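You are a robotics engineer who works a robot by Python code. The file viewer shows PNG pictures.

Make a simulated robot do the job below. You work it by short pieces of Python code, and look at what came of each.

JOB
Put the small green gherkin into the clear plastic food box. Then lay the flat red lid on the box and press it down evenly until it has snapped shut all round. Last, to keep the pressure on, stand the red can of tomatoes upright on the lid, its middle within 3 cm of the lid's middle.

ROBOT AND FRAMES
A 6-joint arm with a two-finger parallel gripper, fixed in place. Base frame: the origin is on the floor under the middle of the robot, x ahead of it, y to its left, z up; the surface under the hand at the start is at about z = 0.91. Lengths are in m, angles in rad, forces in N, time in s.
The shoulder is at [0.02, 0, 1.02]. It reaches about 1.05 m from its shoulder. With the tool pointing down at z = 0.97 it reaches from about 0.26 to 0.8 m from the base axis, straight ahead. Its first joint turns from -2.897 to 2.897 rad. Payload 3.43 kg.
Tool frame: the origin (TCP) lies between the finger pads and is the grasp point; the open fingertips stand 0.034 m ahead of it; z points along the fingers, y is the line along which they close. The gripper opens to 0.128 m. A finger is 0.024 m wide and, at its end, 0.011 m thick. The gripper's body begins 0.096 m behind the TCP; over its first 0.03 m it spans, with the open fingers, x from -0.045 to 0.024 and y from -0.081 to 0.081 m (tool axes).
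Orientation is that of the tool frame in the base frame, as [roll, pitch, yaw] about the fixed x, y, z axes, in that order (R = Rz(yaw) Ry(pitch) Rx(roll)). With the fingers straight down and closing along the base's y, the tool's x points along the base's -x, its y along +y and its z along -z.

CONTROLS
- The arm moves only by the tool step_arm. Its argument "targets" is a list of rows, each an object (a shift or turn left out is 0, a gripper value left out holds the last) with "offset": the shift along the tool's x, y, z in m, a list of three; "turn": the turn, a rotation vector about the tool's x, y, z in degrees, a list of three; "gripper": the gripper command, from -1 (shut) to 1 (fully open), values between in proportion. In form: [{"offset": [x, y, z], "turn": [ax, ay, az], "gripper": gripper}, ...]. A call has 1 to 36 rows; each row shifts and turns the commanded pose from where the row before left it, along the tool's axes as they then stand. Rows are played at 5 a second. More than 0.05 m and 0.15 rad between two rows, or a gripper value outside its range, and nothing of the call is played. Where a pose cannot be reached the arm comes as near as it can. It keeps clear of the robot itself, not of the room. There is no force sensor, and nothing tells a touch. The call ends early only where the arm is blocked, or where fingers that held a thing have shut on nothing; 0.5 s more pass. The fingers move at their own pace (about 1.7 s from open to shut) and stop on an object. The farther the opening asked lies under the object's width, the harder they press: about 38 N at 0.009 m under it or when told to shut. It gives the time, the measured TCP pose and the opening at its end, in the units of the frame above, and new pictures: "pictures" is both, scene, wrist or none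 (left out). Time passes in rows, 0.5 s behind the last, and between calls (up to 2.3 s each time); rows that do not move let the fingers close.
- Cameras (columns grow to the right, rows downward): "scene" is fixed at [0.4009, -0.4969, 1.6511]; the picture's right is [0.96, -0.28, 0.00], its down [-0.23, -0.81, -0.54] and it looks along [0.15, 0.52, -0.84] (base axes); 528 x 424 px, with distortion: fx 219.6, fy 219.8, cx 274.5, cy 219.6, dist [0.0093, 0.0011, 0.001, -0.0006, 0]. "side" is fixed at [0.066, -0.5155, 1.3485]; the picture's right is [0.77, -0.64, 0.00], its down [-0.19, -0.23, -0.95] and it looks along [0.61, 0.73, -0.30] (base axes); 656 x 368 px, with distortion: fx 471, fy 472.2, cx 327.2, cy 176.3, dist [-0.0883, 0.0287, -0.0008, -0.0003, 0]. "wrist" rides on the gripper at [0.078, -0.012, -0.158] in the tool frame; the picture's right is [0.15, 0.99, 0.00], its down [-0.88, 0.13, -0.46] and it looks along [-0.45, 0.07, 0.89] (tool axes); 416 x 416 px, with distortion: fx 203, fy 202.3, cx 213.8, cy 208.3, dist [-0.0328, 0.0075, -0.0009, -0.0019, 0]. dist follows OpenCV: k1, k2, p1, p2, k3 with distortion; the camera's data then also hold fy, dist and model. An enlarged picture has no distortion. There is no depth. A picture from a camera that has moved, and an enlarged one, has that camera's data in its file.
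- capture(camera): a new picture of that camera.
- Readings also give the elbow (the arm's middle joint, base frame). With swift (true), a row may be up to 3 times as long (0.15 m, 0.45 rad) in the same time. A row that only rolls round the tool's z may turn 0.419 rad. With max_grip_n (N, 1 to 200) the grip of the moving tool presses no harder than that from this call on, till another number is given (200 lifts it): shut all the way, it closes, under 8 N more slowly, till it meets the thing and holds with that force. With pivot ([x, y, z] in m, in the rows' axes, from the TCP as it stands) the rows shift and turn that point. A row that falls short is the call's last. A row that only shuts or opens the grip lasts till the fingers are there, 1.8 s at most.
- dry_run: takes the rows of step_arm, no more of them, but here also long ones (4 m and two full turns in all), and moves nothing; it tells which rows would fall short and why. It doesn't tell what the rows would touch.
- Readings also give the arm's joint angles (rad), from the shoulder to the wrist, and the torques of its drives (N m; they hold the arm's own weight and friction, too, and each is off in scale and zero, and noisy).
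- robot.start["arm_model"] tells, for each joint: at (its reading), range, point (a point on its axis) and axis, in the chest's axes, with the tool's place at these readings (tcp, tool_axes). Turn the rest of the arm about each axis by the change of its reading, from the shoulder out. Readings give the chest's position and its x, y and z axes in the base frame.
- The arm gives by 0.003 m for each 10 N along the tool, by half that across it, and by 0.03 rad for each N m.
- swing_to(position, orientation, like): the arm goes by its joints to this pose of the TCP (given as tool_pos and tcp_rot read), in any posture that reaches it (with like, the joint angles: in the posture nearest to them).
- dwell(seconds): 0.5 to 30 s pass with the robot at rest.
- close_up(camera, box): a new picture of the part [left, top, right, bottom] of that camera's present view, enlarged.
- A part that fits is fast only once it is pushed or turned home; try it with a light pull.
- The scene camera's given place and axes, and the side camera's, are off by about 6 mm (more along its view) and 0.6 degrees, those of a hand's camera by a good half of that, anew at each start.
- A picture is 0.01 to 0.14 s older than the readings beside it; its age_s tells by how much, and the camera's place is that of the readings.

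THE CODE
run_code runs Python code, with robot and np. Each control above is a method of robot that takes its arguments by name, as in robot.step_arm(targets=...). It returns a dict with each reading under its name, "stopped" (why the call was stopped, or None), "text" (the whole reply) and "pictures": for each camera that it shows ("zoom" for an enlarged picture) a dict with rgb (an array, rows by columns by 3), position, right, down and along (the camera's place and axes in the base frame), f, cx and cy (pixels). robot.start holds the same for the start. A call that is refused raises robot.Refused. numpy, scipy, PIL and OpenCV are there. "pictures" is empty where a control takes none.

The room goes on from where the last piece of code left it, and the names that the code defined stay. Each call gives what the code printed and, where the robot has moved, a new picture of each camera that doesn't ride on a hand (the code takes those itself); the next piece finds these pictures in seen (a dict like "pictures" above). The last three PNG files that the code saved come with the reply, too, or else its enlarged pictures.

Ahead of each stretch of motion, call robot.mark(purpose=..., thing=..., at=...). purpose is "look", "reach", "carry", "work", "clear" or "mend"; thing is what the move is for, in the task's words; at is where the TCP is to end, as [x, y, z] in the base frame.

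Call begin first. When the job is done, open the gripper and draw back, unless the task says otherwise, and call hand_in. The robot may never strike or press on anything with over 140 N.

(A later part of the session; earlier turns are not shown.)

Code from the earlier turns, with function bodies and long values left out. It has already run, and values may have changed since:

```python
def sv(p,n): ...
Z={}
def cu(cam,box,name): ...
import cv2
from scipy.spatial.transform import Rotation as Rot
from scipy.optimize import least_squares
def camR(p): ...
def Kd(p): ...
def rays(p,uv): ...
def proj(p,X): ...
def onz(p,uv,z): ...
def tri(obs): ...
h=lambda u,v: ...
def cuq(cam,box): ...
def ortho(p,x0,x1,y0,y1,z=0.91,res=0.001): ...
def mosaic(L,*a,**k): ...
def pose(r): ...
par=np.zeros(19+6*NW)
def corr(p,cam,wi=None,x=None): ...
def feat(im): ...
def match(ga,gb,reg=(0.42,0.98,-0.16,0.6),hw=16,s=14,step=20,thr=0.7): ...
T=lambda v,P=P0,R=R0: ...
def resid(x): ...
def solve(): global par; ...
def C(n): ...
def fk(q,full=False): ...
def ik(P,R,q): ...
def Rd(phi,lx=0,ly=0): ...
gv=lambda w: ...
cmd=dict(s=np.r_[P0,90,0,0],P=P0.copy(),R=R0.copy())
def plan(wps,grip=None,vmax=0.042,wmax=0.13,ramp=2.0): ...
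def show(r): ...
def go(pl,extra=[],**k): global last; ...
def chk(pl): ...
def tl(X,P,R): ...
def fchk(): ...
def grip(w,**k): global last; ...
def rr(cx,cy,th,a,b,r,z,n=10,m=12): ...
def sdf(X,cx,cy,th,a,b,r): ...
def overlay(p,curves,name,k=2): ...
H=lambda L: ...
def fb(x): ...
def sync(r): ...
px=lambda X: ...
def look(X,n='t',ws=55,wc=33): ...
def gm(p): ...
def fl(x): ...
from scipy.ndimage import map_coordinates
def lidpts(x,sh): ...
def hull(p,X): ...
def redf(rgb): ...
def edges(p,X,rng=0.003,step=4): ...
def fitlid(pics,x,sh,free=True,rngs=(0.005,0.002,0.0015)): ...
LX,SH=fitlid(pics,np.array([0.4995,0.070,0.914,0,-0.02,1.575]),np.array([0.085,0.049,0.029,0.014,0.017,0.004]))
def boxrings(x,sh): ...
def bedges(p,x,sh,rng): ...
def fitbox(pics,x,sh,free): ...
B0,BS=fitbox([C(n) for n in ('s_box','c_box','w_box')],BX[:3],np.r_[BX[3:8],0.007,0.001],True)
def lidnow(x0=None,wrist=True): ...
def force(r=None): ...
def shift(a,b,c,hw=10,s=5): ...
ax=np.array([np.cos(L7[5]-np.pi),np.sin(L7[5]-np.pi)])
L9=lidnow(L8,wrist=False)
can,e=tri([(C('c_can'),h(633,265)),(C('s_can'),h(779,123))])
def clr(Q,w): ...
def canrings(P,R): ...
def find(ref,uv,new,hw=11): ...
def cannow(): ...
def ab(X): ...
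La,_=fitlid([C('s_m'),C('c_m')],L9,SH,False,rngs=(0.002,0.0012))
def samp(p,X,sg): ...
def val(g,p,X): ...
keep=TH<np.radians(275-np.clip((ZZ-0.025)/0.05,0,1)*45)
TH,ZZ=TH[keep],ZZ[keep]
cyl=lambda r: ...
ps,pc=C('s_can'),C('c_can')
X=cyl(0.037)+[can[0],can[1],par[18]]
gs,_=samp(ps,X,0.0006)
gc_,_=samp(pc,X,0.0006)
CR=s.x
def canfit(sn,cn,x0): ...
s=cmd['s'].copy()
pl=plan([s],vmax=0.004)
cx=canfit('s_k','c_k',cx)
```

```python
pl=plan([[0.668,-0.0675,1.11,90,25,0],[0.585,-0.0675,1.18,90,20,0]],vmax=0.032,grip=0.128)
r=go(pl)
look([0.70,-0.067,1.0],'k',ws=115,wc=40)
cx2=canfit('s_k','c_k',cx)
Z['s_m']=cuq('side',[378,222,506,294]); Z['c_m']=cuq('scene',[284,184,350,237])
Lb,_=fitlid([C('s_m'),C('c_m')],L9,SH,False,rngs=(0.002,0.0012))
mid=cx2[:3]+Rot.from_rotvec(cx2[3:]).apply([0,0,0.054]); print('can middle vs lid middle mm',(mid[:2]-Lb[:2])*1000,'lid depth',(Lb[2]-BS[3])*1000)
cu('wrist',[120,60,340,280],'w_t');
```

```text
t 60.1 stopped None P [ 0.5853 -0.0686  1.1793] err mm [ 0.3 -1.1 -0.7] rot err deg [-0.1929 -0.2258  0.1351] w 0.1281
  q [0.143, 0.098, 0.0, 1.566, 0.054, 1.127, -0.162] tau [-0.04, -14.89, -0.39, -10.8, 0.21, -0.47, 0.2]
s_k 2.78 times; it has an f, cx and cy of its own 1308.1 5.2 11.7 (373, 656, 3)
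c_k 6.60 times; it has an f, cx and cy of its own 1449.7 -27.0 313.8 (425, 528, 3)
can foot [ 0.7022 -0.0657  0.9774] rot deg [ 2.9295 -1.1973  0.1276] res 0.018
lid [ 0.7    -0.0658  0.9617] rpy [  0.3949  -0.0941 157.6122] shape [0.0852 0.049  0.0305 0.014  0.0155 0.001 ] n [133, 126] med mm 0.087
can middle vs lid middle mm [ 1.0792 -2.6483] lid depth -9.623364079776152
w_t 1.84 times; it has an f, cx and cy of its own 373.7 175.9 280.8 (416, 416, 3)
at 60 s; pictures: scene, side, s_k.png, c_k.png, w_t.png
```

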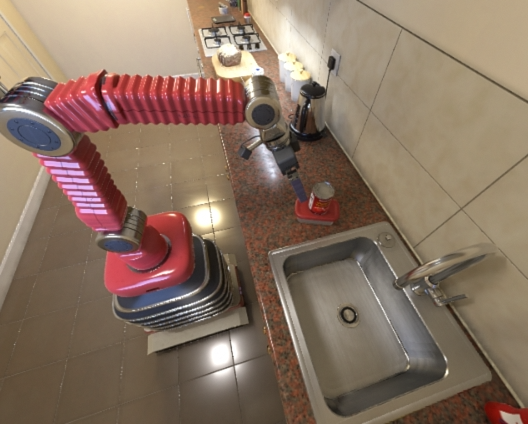

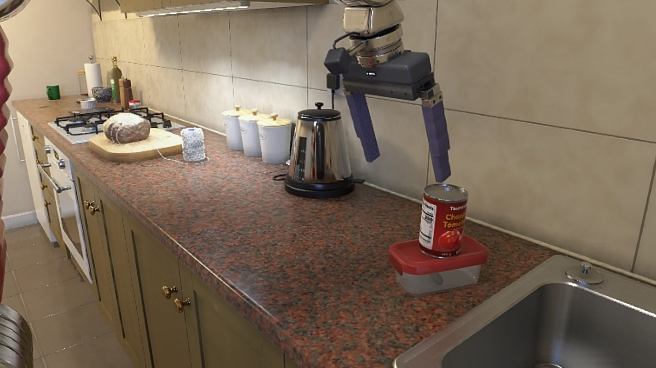

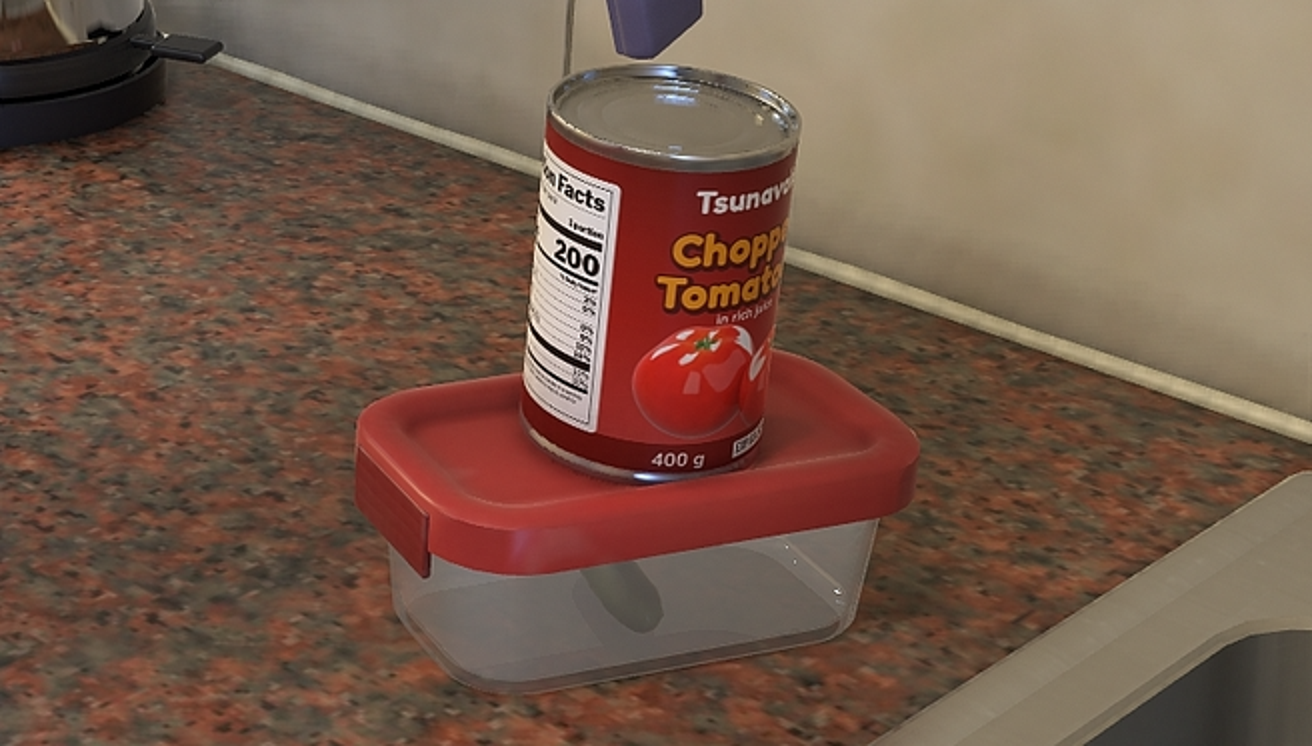

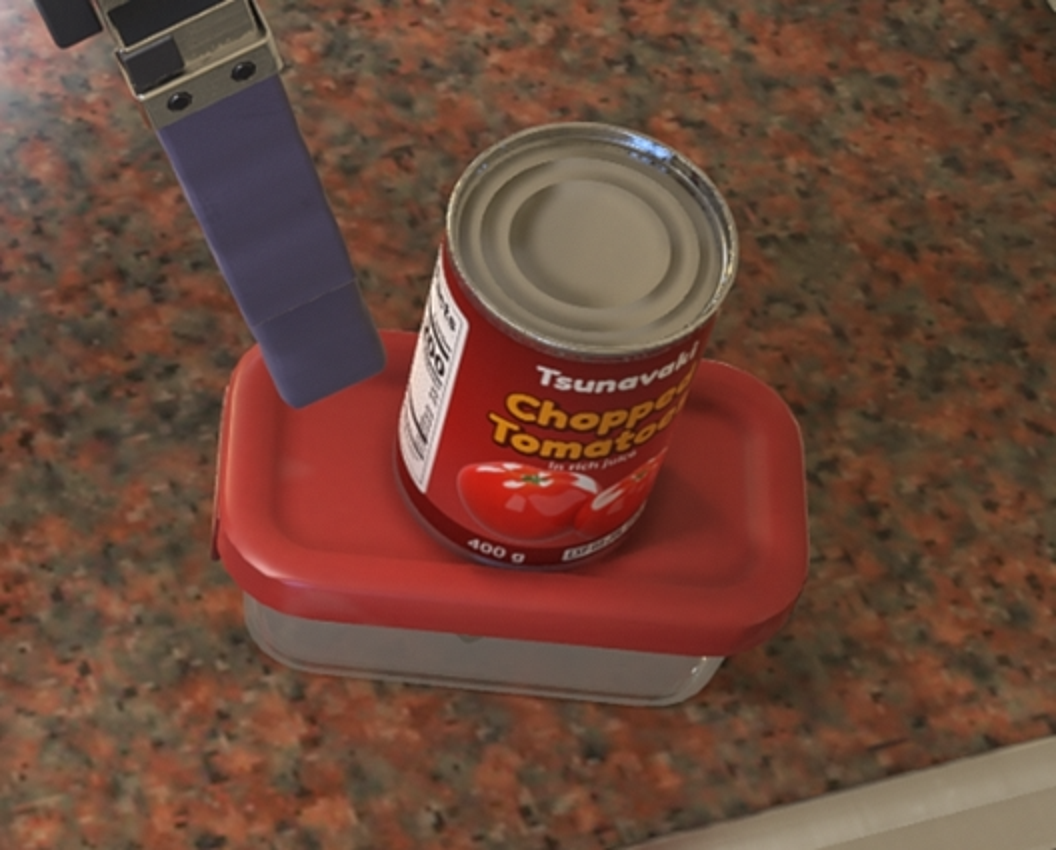

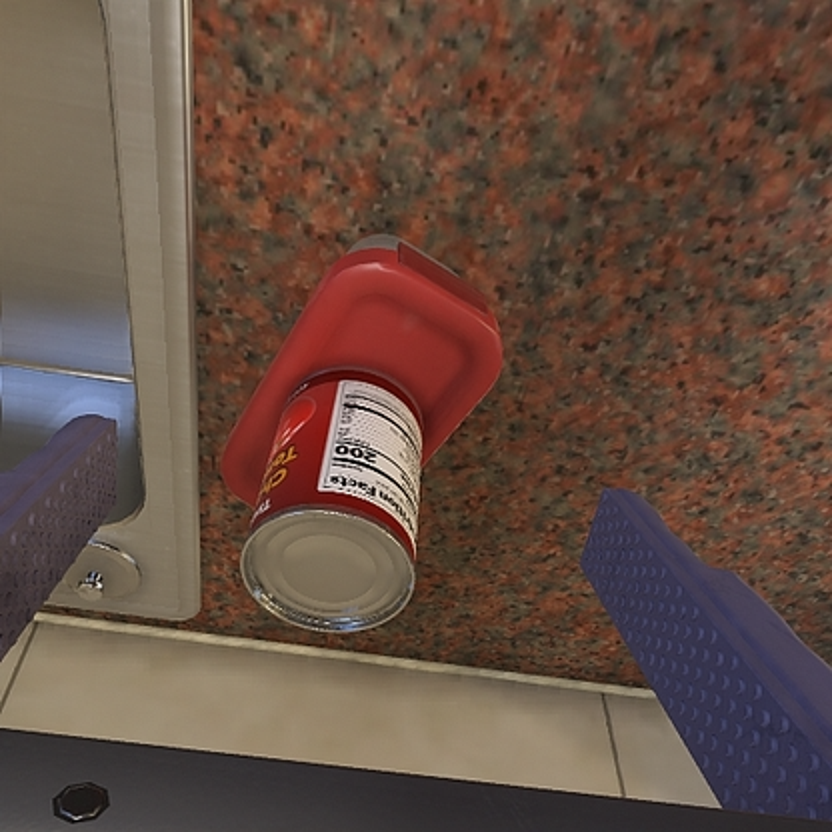

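Request:
hand_in()

```text
Handed in.
```

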